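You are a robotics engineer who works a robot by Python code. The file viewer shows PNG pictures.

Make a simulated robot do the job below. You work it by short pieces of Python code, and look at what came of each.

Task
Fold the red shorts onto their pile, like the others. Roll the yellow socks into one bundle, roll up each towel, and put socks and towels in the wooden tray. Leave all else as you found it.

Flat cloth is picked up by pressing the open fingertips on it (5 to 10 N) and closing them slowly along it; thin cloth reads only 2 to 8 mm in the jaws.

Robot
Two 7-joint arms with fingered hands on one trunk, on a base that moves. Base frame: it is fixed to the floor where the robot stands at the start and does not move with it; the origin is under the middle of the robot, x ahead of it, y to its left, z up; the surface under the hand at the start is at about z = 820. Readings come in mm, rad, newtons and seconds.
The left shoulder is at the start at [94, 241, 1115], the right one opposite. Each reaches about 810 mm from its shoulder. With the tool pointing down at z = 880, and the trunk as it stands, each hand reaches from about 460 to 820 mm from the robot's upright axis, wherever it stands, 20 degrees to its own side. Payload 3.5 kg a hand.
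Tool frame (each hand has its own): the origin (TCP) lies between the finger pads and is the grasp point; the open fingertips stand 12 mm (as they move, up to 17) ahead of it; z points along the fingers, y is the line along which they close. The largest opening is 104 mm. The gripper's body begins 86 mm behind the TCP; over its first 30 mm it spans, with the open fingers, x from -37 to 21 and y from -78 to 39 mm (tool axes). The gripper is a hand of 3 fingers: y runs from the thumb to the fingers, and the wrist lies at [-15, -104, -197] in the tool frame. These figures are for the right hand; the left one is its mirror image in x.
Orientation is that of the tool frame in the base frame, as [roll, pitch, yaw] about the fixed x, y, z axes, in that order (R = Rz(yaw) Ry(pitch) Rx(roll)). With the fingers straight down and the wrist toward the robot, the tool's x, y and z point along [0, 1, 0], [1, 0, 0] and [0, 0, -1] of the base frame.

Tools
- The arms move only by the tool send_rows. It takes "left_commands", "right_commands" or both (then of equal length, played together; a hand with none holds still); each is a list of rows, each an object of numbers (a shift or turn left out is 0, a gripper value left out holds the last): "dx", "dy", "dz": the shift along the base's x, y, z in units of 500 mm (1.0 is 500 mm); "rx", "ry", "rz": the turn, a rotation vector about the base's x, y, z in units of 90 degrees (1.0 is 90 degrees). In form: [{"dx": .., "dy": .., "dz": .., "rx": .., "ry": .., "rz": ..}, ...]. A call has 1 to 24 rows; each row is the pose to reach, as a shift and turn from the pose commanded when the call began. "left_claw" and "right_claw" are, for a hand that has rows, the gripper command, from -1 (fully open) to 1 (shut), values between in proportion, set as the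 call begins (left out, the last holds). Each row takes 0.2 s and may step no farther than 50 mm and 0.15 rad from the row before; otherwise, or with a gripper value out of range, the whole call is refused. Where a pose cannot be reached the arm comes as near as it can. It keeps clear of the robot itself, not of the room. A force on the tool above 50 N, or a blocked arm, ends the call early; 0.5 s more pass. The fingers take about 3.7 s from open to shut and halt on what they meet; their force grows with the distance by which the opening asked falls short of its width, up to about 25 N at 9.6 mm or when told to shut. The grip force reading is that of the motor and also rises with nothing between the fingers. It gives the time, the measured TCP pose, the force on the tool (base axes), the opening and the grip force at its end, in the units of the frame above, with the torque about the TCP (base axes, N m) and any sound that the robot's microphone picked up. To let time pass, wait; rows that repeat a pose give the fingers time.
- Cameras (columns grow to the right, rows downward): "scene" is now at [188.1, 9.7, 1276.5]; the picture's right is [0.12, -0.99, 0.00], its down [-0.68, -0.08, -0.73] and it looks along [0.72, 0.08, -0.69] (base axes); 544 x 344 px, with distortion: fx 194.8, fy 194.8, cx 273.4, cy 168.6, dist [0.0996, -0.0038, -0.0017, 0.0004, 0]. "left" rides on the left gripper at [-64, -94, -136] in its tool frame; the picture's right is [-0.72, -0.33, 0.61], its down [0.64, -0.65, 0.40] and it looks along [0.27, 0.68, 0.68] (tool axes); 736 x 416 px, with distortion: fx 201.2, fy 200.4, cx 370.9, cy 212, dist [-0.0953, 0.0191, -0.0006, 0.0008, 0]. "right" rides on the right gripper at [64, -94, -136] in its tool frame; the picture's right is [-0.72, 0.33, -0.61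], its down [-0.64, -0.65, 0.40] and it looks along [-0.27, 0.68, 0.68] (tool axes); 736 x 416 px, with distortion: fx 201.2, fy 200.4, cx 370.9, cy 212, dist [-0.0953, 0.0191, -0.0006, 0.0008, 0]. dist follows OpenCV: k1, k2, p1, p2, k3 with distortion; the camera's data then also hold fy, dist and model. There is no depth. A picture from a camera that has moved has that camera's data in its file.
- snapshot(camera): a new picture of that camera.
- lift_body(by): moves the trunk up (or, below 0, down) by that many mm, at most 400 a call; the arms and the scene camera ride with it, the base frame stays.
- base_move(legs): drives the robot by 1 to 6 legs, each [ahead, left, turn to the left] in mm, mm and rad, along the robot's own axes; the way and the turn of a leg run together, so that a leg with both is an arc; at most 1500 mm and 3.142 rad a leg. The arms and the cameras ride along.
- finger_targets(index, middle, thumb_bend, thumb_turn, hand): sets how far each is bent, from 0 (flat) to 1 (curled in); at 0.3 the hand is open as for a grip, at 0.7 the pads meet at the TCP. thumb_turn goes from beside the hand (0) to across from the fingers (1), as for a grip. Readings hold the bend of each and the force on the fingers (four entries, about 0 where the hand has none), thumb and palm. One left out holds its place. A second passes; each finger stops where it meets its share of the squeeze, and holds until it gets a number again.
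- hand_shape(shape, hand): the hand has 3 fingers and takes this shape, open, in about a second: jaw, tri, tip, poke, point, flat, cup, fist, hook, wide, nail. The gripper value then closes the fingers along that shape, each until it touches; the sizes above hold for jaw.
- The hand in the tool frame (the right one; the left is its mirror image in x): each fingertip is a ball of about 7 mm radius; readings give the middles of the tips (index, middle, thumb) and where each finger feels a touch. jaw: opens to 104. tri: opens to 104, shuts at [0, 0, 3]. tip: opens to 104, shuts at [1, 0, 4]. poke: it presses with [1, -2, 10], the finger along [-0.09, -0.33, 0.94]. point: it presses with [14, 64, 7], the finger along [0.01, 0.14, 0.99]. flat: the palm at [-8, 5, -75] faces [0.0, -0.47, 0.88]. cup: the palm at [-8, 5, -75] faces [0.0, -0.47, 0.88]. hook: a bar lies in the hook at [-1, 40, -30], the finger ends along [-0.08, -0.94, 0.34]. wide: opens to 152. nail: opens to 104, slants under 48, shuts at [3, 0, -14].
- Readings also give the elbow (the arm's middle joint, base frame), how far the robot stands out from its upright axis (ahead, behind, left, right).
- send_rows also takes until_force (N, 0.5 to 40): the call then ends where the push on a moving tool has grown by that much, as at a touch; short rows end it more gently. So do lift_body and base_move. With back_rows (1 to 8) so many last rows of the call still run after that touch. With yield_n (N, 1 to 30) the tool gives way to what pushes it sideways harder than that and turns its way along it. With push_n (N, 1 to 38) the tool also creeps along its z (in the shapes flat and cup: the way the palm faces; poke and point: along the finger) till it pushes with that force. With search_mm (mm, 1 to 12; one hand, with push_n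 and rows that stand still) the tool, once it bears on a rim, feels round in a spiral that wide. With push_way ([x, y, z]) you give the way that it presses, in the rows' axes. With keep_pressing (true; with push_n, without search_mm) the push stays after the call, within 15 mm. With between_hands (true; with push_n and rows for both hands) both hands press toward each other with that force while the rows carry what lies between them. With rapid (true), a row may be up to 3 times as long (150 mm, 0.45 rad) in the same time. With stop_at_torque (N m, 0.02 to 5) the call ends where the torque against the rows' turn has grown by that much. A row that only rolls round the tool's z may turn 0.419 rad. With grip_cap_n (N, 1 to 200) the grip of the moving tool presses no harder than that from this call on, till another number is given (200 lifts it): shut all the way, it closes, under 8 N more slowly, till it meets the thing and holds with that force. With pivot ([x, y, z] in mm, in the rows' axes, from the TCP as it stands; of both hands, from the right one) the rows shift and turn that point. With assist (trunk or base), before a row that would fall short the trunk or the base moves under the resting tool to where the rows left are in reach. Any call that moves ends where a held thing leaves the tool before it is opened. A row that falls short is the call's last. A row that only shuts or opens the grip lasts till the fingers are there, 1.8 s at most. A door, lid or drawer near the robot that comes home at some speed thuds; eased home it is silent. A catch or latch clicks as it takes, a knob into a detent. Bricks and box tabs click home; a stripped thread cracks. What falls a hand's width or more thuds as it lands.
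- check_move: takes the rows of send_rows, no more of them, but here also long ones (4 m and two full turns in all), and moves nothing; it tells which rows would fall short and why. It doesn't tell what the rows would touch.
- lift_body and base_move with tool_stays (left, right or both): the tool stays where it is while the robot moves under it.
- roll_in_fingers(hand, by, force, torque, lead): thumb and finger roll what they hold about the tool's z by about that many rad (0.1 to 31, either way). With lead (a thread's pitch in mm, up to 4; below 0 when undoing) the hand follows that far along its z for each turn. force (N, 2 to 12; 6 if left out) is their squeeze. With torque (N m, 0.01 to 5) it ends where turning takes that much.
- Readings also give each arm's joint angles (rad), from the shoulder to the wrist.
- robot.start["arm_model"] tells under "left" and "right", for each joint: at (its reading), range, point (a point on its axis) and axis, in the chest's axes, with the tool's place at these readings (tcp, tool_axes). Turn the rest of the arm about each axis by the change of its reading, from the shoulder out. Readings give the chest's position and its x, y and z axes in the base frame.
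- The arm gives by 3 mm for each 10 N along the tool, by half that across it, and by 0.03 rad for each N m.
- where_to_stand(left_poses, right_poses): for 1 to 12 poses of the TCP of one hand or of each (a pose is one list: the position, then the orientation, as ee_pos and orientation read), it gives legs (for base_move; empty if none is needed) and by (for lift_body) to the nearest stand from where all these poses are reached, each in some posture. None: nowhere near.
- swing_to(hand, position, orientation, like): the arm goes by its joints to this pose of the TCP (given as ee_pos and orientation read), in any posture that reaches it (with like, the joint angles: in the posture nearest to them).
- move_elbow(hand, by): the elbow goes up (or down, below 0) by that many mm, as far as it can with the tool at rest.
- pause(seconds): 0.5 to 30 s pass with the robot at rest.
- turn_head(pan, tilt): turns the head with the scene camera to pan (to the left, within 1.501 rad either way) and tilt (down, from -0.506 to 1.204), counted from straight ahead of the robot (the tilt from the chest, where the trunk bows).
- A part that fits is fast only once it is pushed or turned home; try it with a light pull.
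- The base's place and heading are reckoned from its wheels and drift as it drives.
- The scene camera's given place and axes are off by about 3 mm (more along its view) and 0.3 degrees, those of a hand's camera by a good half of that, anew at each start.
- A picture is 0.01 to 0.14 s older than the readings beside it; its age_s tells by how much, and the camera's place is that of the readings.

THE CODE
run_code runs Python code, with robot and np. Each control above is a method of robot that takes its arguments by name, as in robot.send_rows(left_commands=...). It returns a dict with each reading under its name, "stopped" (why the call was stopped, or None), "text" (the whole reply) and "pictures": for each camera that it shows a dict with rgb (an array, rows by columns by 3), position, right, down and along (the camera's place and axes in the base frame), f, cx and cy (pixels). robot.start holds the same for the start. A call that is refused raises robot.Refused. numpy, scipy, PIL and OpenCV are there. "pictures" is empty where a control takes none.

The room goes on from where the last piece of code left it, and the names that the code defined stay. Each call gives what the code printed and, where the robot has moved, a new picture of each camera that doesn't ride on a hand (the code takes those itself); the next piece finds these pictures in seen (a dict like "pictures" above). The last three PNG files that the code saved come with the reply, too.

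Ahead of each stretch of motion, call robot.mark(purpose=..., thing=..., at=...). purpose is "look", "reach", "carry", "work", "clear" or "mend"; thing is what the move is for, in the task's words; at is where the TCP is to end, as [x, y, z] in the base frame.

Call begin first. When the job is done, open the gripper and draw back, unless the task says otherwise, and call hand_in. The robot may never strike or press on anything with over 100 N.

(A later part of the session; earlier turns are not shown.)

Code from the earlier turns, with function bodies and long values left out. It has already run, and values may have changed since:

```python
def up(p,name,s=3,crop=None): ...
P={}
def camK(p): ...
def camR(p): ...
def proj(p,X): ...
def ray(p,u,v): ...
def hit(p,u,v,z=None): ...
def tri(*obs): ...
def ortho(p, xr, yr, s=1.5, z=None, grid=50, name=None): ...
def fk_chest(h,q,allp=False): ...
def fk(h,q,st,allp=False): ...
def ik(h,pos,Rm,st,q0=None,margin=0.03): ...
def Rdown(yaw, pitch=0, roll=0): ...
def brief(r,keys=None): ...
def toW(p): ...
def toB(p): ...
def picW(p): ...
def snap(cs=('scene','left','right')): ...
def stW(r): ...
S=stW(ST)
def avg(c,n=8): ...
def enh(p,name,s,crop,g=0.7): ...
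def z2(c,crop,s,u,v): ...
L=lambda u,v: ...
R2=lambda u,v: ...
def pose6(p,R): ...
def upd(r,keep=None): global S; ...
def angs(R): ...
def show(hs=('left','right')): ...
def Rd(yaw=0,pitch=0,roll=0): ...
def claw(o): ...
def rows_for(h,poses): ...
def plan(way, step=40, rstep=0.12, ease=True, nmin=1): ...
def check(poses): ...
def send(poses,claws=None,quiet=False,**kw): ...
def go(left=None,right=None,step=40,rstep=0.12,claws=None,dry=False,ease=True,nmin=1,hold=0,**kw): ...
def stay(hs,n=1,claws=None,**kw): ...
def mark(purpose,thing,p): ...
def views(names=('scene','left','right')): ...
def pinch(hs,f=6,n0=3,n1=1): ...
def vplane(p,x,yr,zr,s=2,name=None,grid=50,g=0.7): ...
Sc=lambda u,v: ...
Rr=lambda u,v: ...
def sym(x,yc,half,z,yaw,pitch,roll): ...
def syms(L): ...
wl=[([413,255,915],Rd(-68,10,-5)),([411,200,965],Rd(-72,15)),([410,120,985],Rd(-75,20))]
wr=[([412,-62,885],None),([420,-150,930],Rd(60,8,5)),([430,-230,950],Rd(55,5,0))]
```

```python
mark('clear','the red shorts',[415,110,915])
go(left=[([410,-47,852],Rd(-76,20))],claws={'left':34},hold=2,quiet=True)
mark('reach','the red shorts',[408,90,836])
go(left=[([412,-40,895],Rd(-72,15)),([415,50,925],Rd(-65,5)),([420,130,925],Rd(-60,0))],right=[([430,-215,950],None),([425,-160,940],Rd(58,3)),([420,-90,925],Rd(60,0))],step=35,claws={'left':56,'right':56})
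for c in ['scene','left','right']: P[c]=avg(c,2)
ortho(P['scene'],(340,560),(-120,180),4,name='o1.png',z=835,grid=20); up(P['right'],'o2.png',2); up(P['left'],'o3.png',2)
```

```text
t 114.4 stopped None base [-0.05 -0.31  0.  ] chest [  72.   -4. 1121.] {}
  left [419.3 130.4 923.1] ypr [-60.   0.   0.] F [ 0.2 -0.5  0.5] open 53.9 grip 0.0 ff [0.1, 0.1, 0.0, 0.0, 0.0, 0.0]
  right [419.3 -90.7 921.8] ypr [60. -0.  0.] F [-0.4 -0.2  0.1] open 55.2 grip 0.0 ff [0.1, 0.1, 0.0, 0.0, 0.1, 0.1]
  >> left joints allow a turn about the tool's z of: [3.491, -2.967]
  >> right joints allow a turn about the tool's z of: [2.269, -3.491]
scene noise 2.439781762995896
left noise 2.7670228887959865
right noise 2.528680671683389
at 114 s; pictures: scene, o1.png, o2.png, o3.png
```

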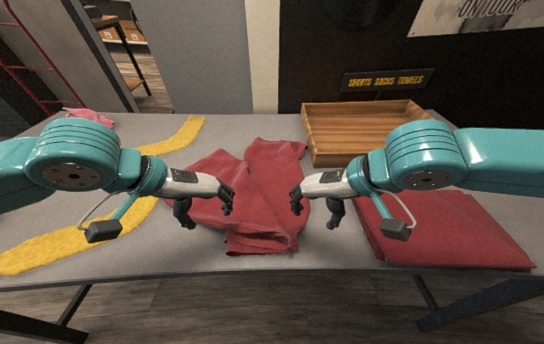

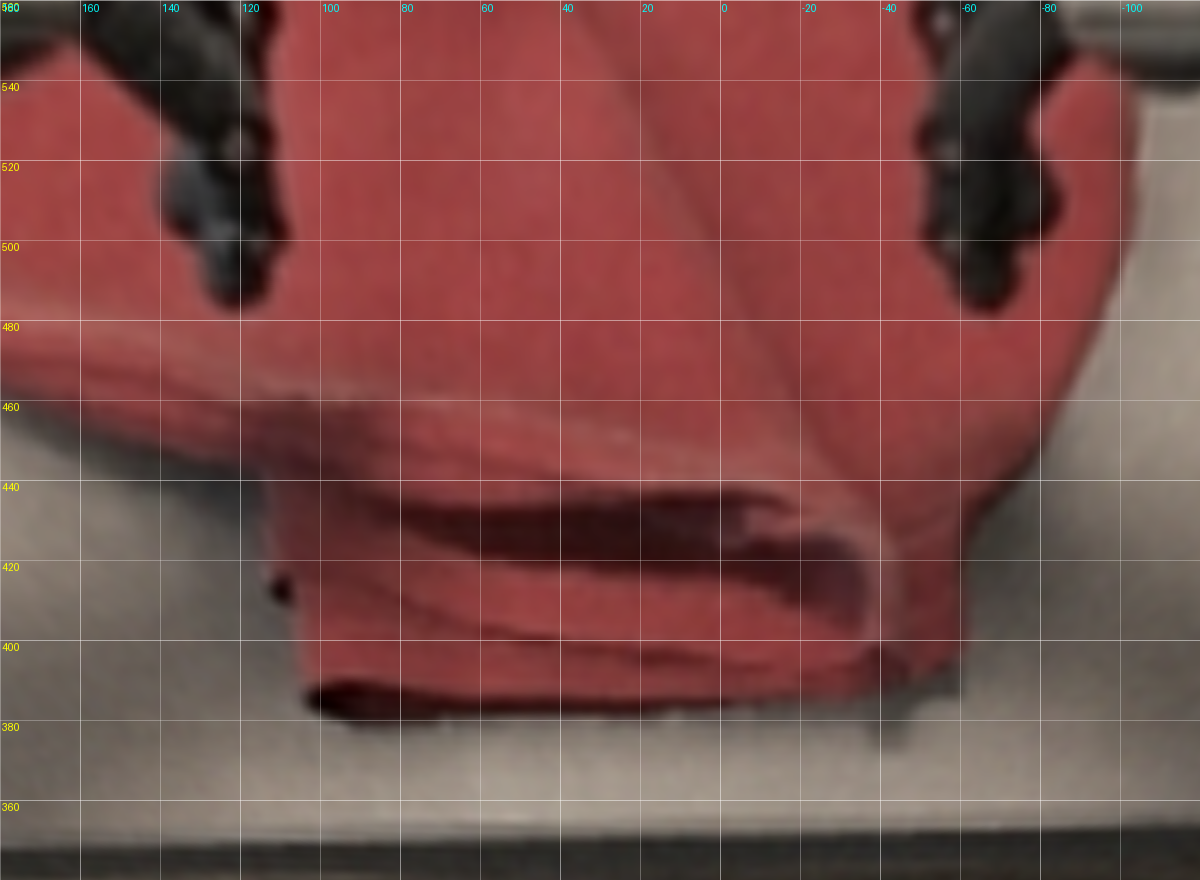

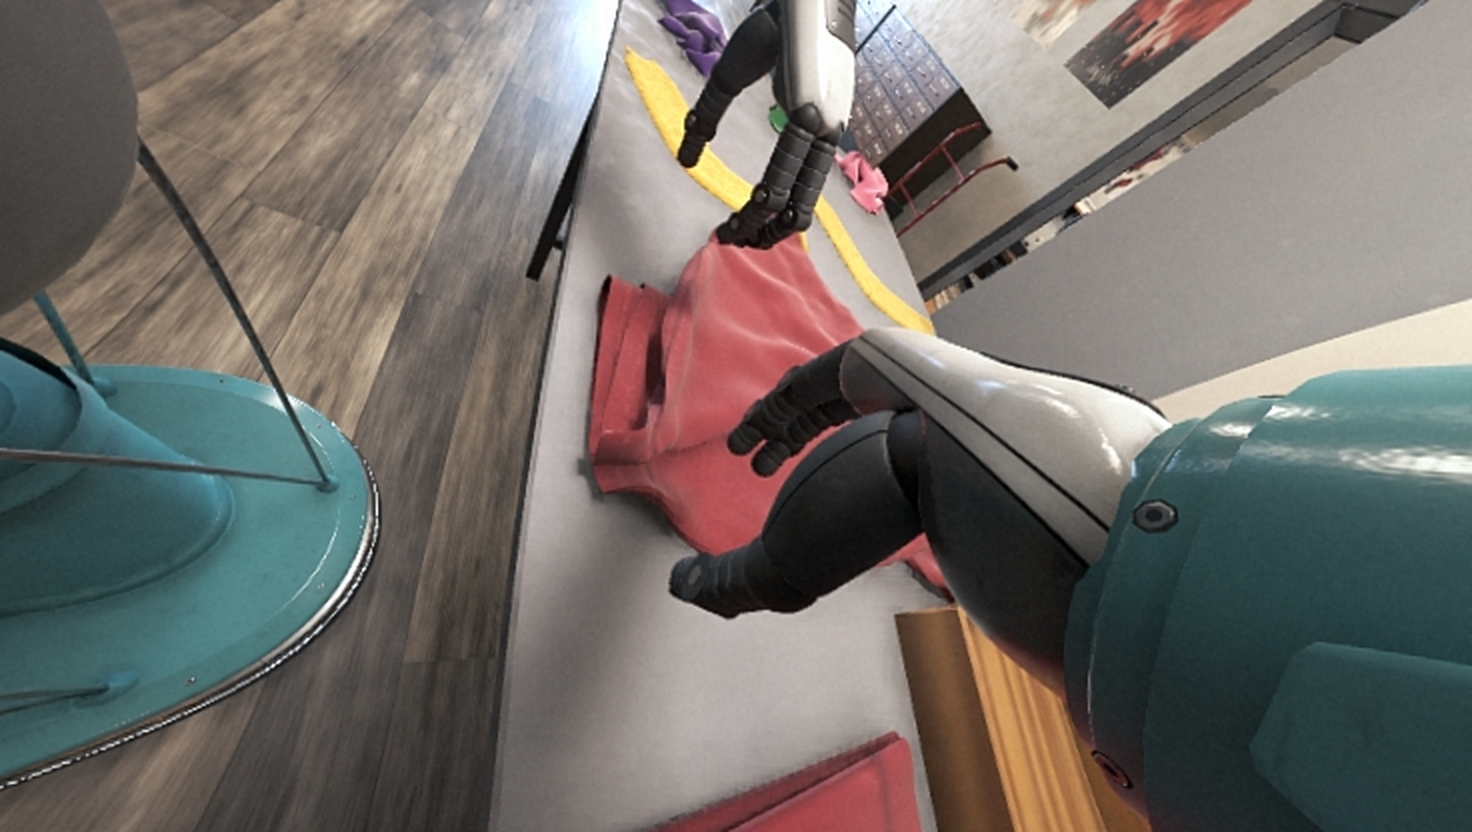

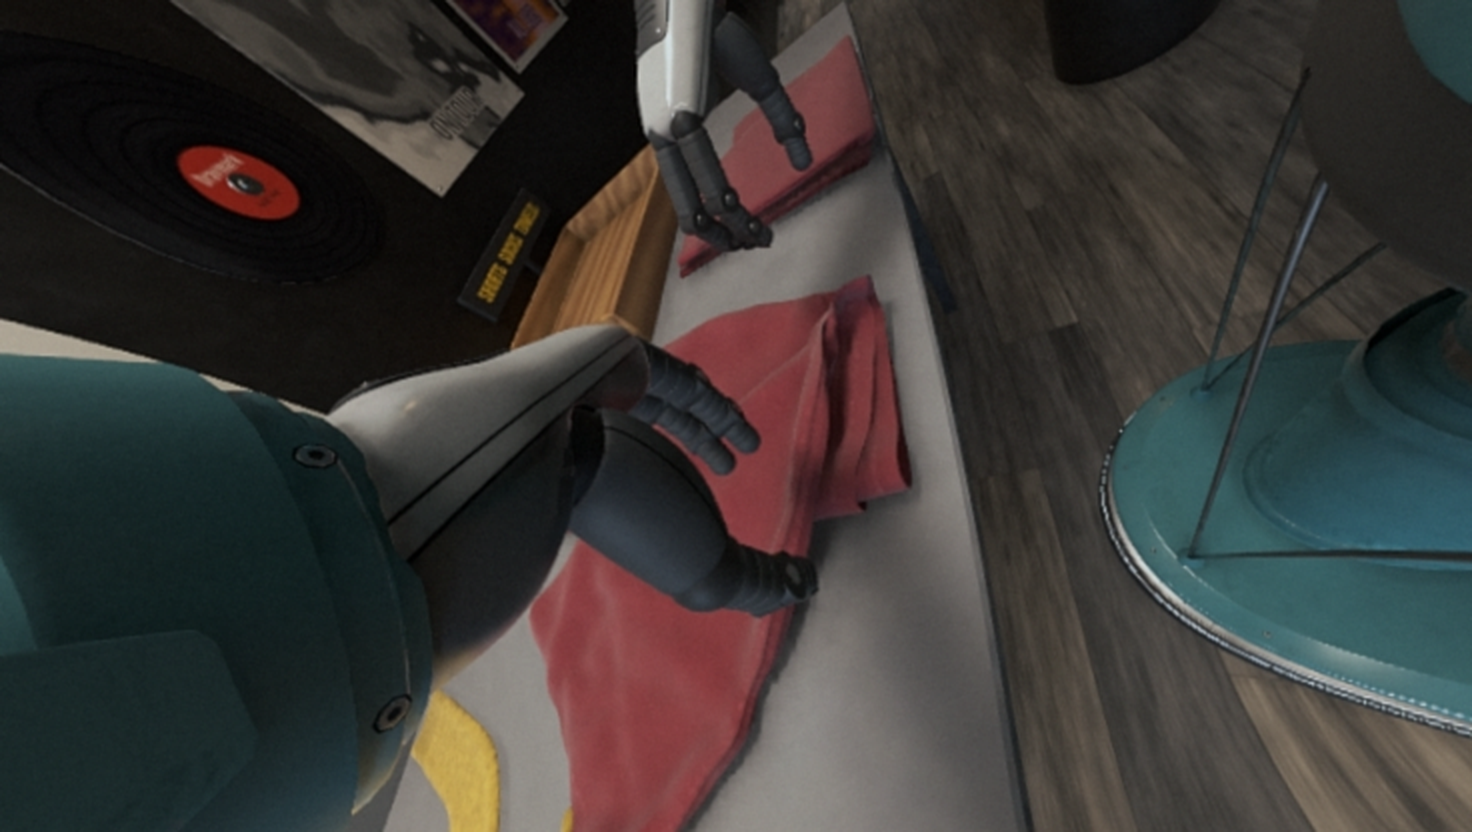

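```python
go(left=[([421,108,885],Rd(-82,0)),([421,103,852],Rd(-90,0))],right=[([410,-50,885],Rd(82,0)),([408,-43,852],Rd(90,0))],claws={'left':42,'right':46},step=25,quiet=True)
go(left=[([421,103,826],None)],right=[([408,-43,826],None)],step=5,ease=False,until_force=4)
pinch(['left','right'],f=7,n0=4)
print(S['left_fingertips'],S['right_fingertips'])
mark('work','the red shorts',[560,100,1330])
go(left=[([423,103,870],None),([445,100,960],Rd(-75,5,-10))],right=[([412,-43,870],None),([440,-42,960],Rd(75,5,10))],step=25)
views()
```

```text
t 117.3 stopped stopped in row 4 (right hand): the force on the tool changed by as much as was asked; the commanded pose now lies on the row's line, as far along as the tool got base [-0.05 -0.31  0.  ] chest [  72.   -4. 1121.] {}
  left [420.  103.  839.9] ypr [-90.  -0.   0.] F [ 0.4 -0.4  0.9] open 42.5 grip 0.1 ff [0.0, 0.0, 0.0, 0.1, 0.0, 0.0]
  right [407.5 -43.  839.9] ypr [90.  0. -0.] F [-0.2 -0.   3.3] open 46.4 grip 0.0 ff [0.0, 0.1, 0.0, 0.1, 0.0, 0.1]
  >> left joints allow a turn about the tool's z of: [2.967, -1.745]
  >> right joints allow a turn about the tool's z of: [2.793, -2.967]
  >> stopped in row 4 (right hand): the force on the tool changed by as much as was asked; the commanded pose now lies on the row's line, as far along as the tool got
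t 121.8 stopped None base [ 0.05 -0.3   0.  ] chest [  72.   -3. 1121.] {}
  left [419.9 102.5 834.4] ypr [-90.  -0.   0.] F [-0.6 -2.4  6.5] open 5.5 grip 25.0 ff [0.0, 0.0, 0.0, 0.0, 0.1, 0.0]
  right [407.7 -42.  838.5] ypr [90.  0. -0.] F [0.7 3.6 6.5] open 6.8 grip 25.2 ff [0.1, 0.0, 0.0, 0.1, 0.0, 0.0]
  >> left joints allow a turn about the tool's z of: [2.967, -1.745]
  >> right joints allow a turn about the tool's z of: [2.793, -2.967]
[[-5.0, -5.8, 0.3], [9.8, 14.9, 0.6], [4.0, 6.1, -4.1]] [[6.5, 4.1, 4.0], [-10.8, 19.8, 2.7], [-1.8, -9.1, 2.4]]
t 123.1 stopped stopped in row 4 (left hand): the held thing left the tool; the commanded pose is now the measured one base [-0.05 -0.31  0.  ] chest [  73.   -4. 1121.] {}
  left [426.5 103.3 887.7] ypr [-89.   0.  -1.] F [ 0.2 -0.1 -0.1] open 0.0 grip 0.0 ff [0.1, 0.0, 0.0, 0.1, 0.1, 0.0]
  right [415.9 -44.9 885.7] ypr [89.  0.  1.] F [-0.2  0.6 -0.2] open 2.4 grip 25.3 ff [0.0, 0.0, 0.1, 0.0, 0.0, 0.0]
  >> left joints allow a turn about the tool's z of: [2.967, -2.793]
  >> right joints allow a turn about the tool's z of: [2.793, -2.967]
  >> stopped in row 4 (left hand): the held thing left the tool; the commanded pose is now the measured one
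at 123 s; pictures: scene, o1.png, o2.png, o3.png
```

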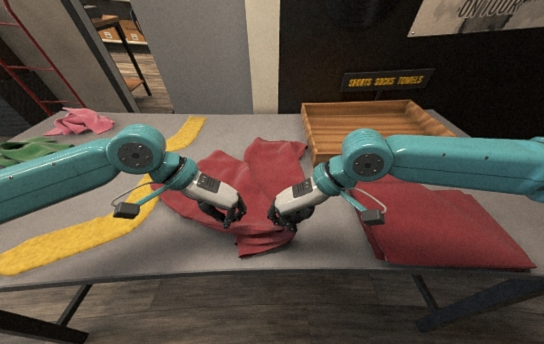

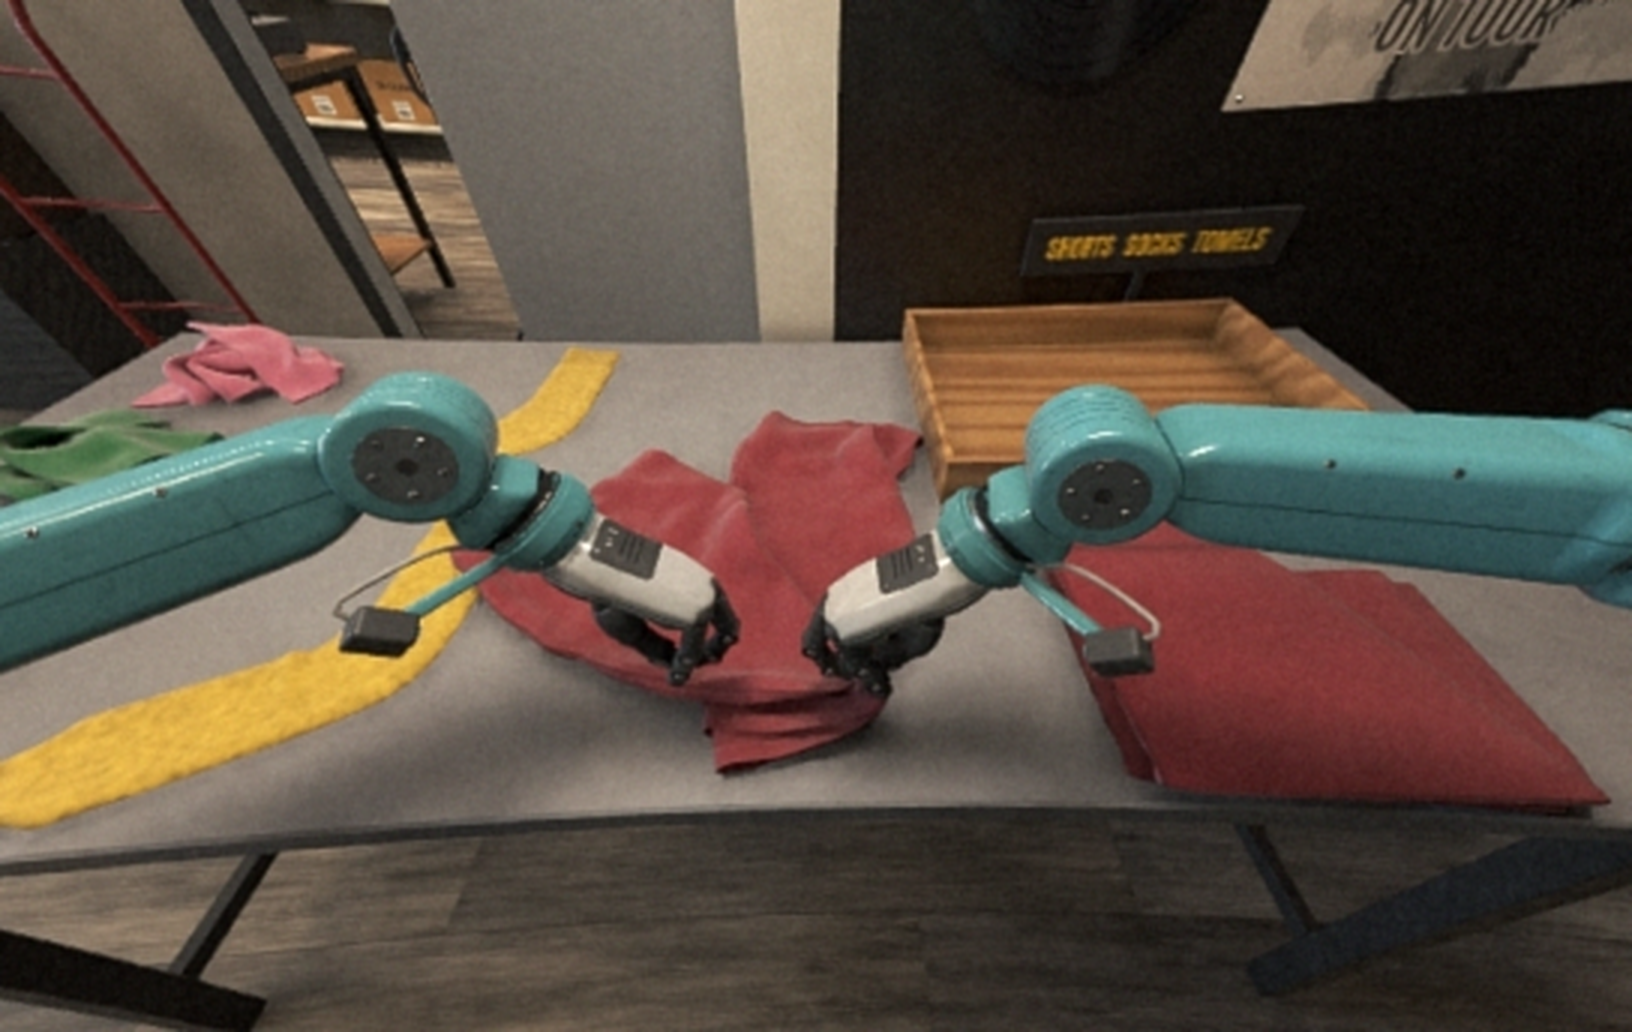

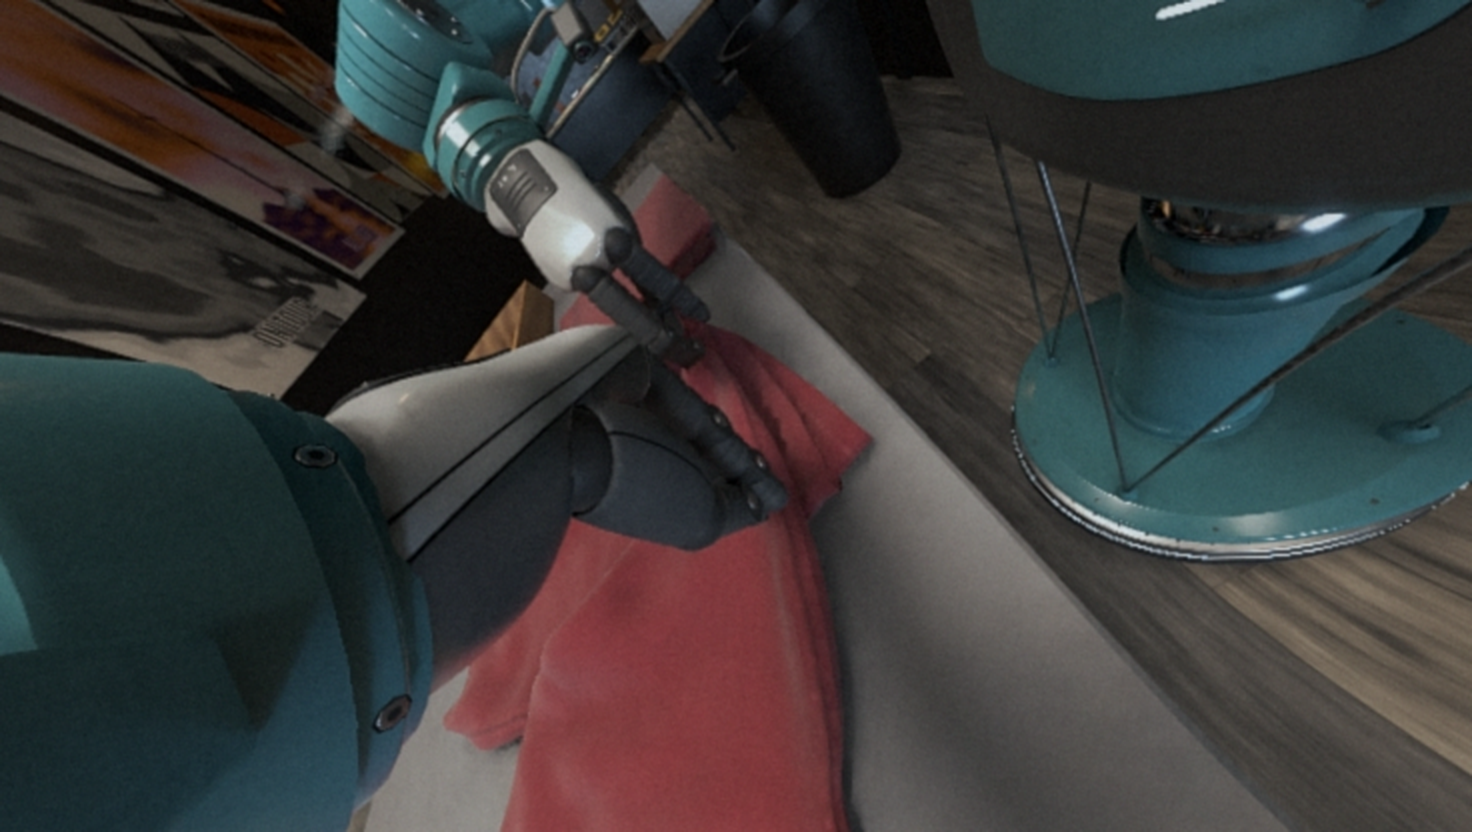

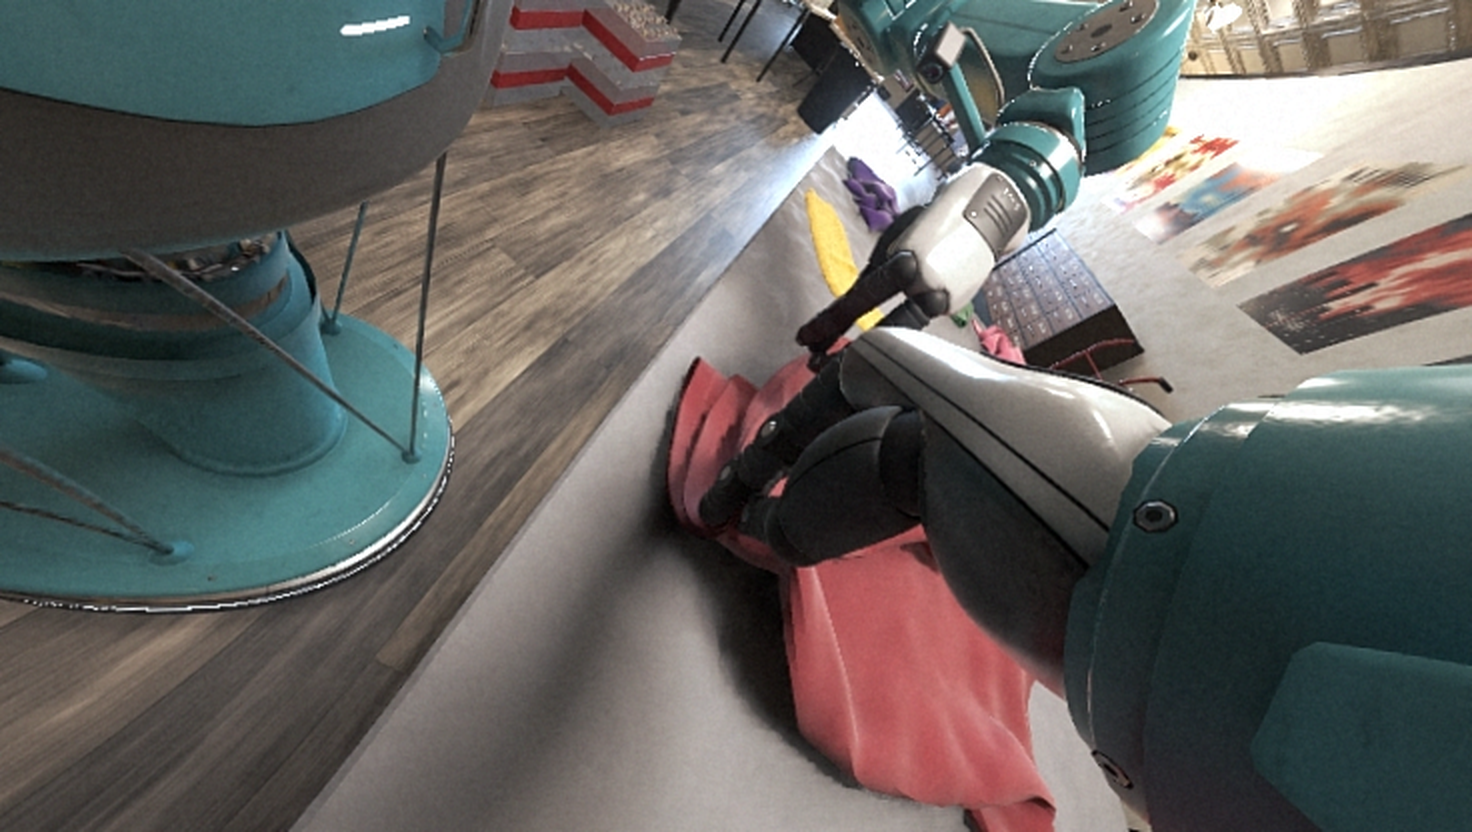

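```python
ortho(P['scene'],(340,520),(-80,180),4,name='o1.png',z=830,grid=20);ortho(P['right'],(340,520),(-80,180),4,name='o2.png',z=830,grid=20);ortho(P['left'],(340,520),(-80,180),4,name='o3.png',z=830,grid=20)
```

```text
at 123 s; pictures: o1.png, o2.png, o3.png
```

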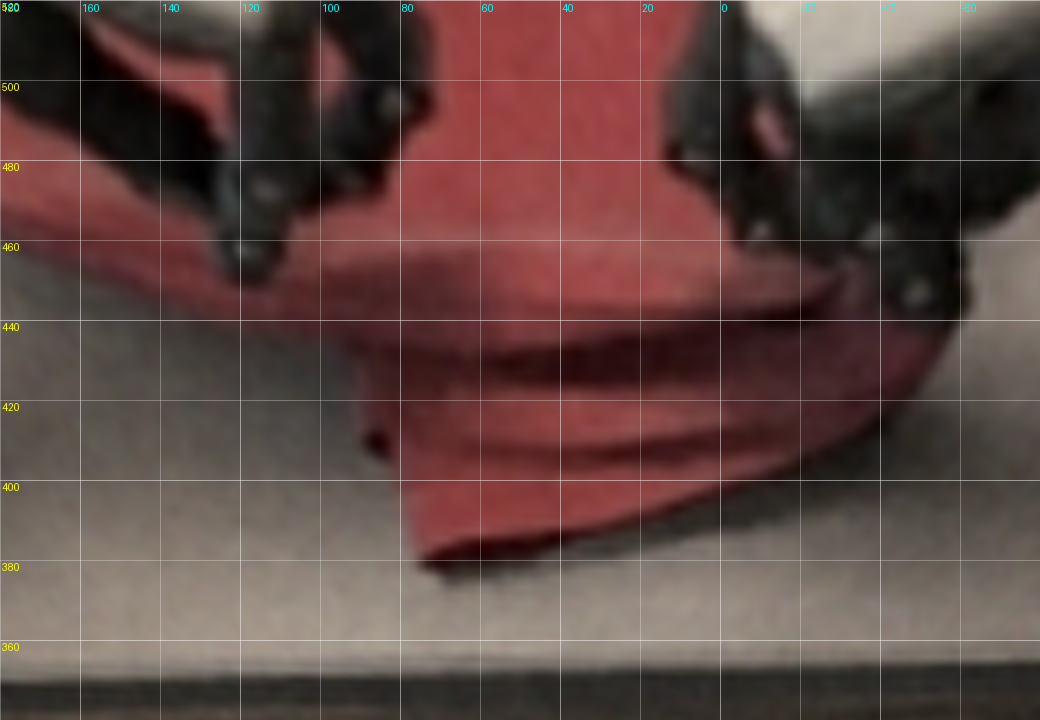

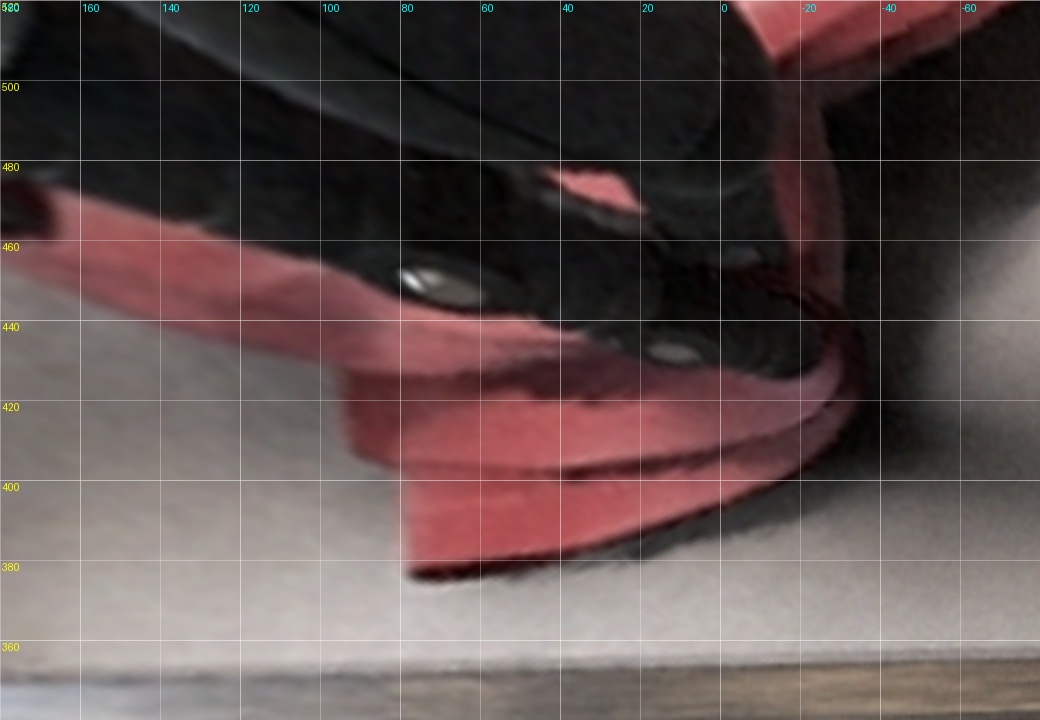

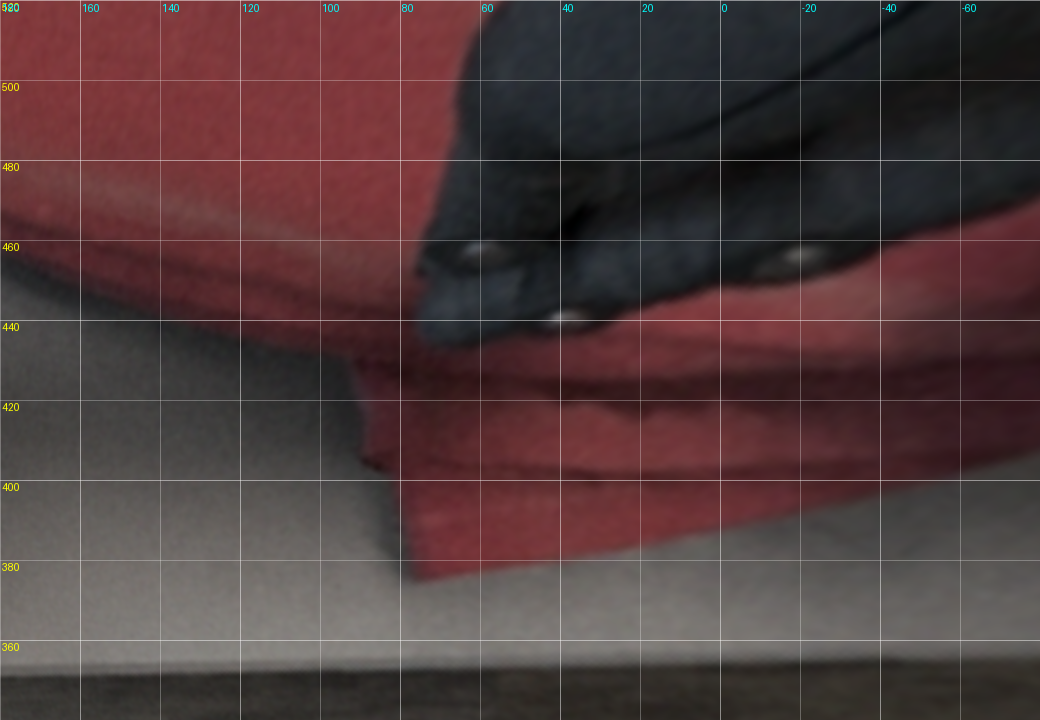

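```python
mark('reach','the red shorts',[560,280,836])
go(left=[([480,200,935],Rd(-70,0)),([555,285,900],Rd(-48,0))],right=[([414,-48,875],None),([412,-52,862],None)],claws={'left':56},step=35)
snap(); ortho(P['left'],(440,720),(150,430),3.5,name='o1.png',z=830,grid=20); ortho(P['scene'],(340,900),(-250,450),2,name='o2.png',z=830)
```

```text
t 125.3 stopped None base [-0.05 -0.31  0.  ] chest [  73.   -4. 1120.] {}
  left [554.9 285.  899.9] ypr [-48.  -0.  -0.] F [ 0.3 -0.8  0.1] open 55.2 grip 0.0 ff [0.1, 0.0, 0.0, 0.0, 0.0, 0.0]
  right [412.3 -52.  862.2] ypr [89.  0.  1.] F [ 0.1  1.1 -0.3] open 2.4 grip 24.8 ff [0.0, 0.0, 0.1, 0.0, 0.0, 0.1]
  >> left joints allow a turn about the tool's z of: [2.443, -3.316]
  >> right joints allow a turn about the tool's z of: [2.793, -2.967]
at 125 s; pictures: scene, o1.png, o2.png
```

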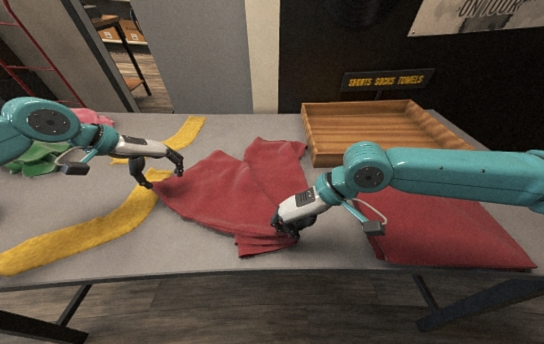

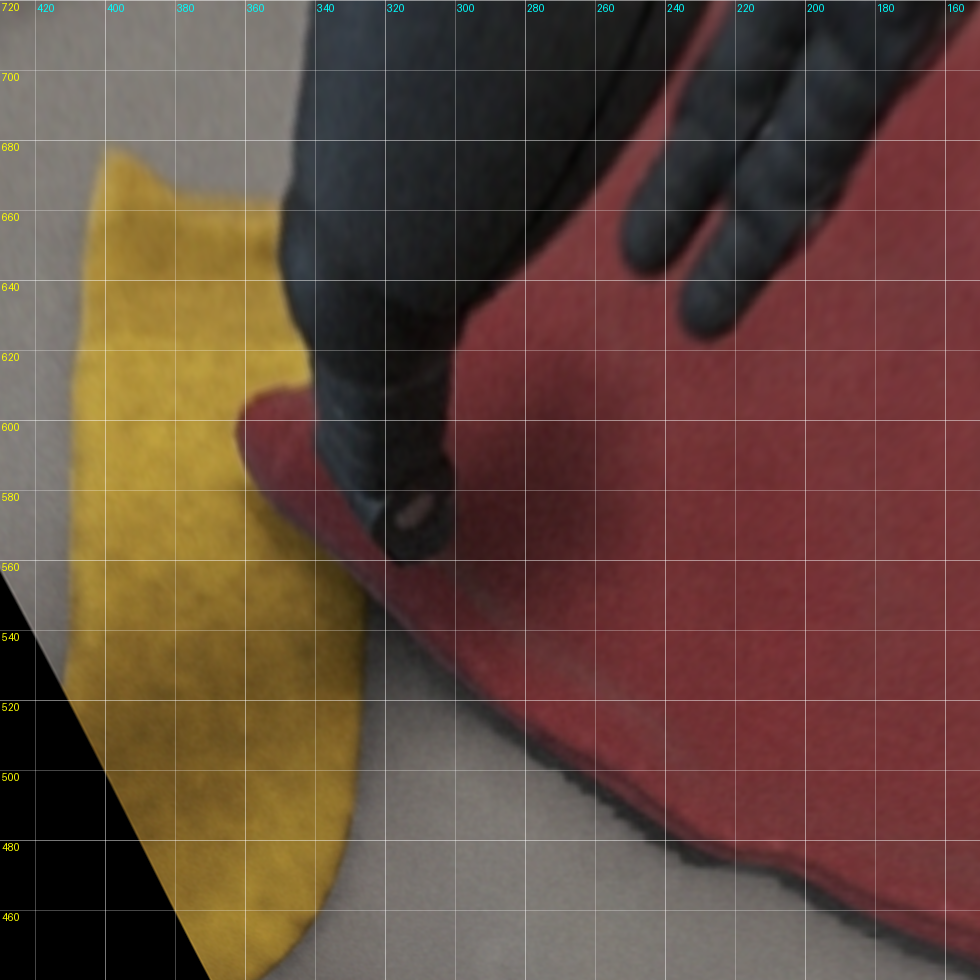

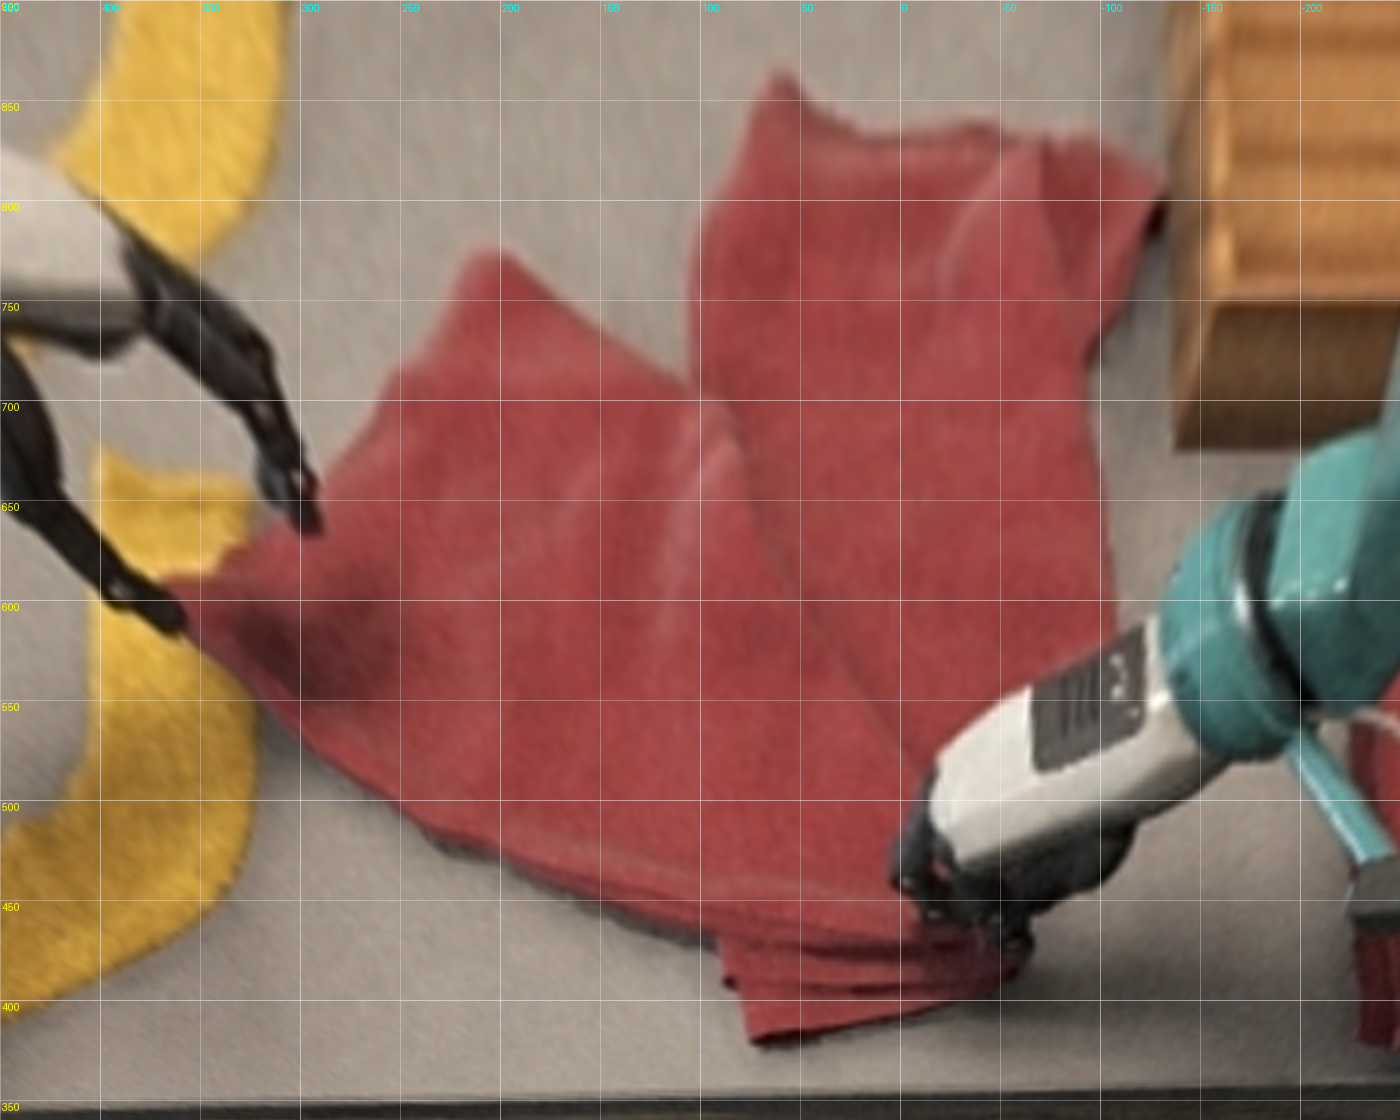

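```python
go(left=[([546,287,848],Rd(-45,0))],step=25,quiet=True)
go(left=[([546,287,826],None)],step=5,ease=False,until_force=4,quiet=True)
pinch(['left'],f=7); print(S['left_fingertips'])
mark('work','the red shorts',[760,-112,865])
wl=[([550,280,880],None),([630,215,980],Rd(-42,15)),([710,90,1030],Rd(-40,30)),([745,-45,965],Rd(-38,42)),([758,-112,868],Rd(-36,45))]
go(left=wl,step=32,dry=True)
go(left=wl[:2],step=30)
snap(); up(P['left'],'o1.png',2)
```

```text
t 131.9 stopped None base [ 0.05 -0.3   0.  ] chest [  72.   -4. 1120.] {}
  left [546.7 285.6 833.5] ypr [-45.   0.   0.] F [ 1.7 -2.1  7.4] open 0.0 grip 24.7 ff [0.1, 0.0, 0.0, 0.0, 0.0, 0.0]
  >> left joints allow a turn about the tool's z of: [2.618, -3.142]
[[-5.7, 4.8, 3.9], [11.3, 5.9, 3.3], [1.6, -9.5, 2.8]]
21 rows: every row is in reach
left fingertips at the last pose, as now bent (base frame): [[1442.0, -146.0, 865.0], [1431.0, -133.0, 866.0], [1429.0, -148.0, 855.0]]
t 134.3 stopped None base [-0.07 -0.21  0.  ] chest [  73.   -4. 1119.] {}
  left [629.2 215.7 976. ] ypr [-42.  15.  -0.] F [ 0.1 -1.5 -1.4] open 0.0 grip 25.2 ff [0.0, 0.0, 0.0, 0.0, 0.1, 0.0]
  >> left joints allow a turn about the tool's z of: [1.396, -3.142]
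at 135 s; pictures: scene, o1.png
```

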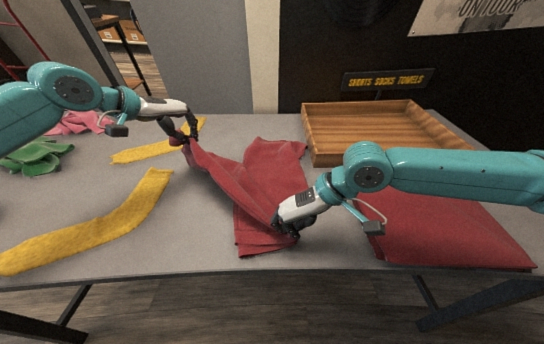

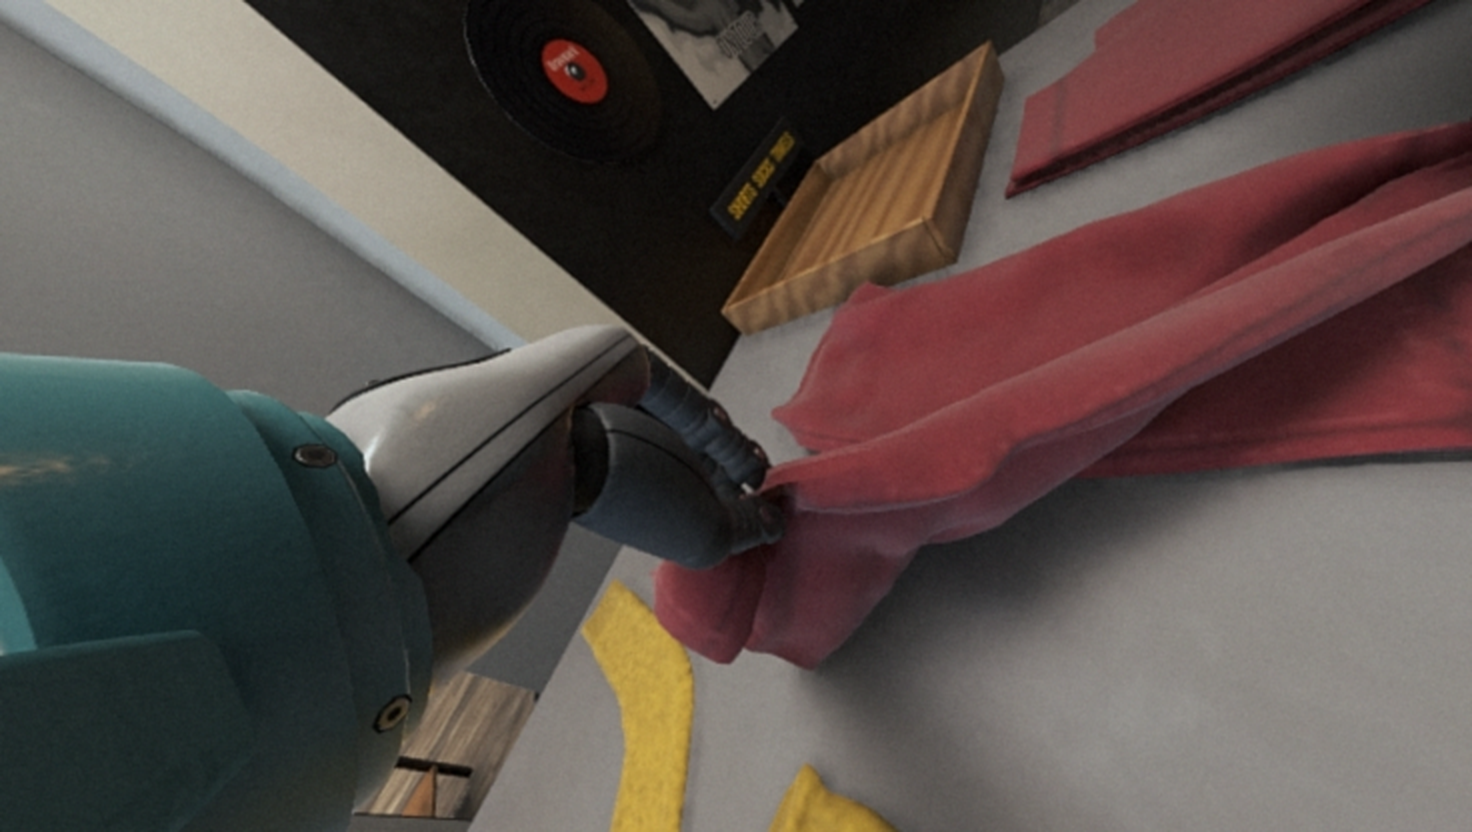

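```python
wl=[([712,90,1035],Rd(-40,30)),([748,-45,965],Rd(-38,42)),([760,-106,866],Rd(-36,45))]
go(left=wl,step=32)
snap(); up(P['left'],'o1.png',2); ortho(P['scene'],(340,900),(-250,450),2,name='o2.png',z=830); up(P['right'],'o3.png',2)
```

```text
t 138.2 stopped None base [-0.05 -0.31  0.  ] chest [  73.   -3. 1120.] {}
  left [ 759.  -104.5  862.3] ypr [-36.  45.   0.] F [-1.9 -0.6 -1.7] open 0.0 grip 24.9 ff [0.0, 0.0, 0.0, 0.0, 0.0, 0.0]
  >> left joints allow a turn about the tool's z of: [0.0, 0.0]
at 138 s; pictures: scene, o1.png, o2.png, o3.png
```

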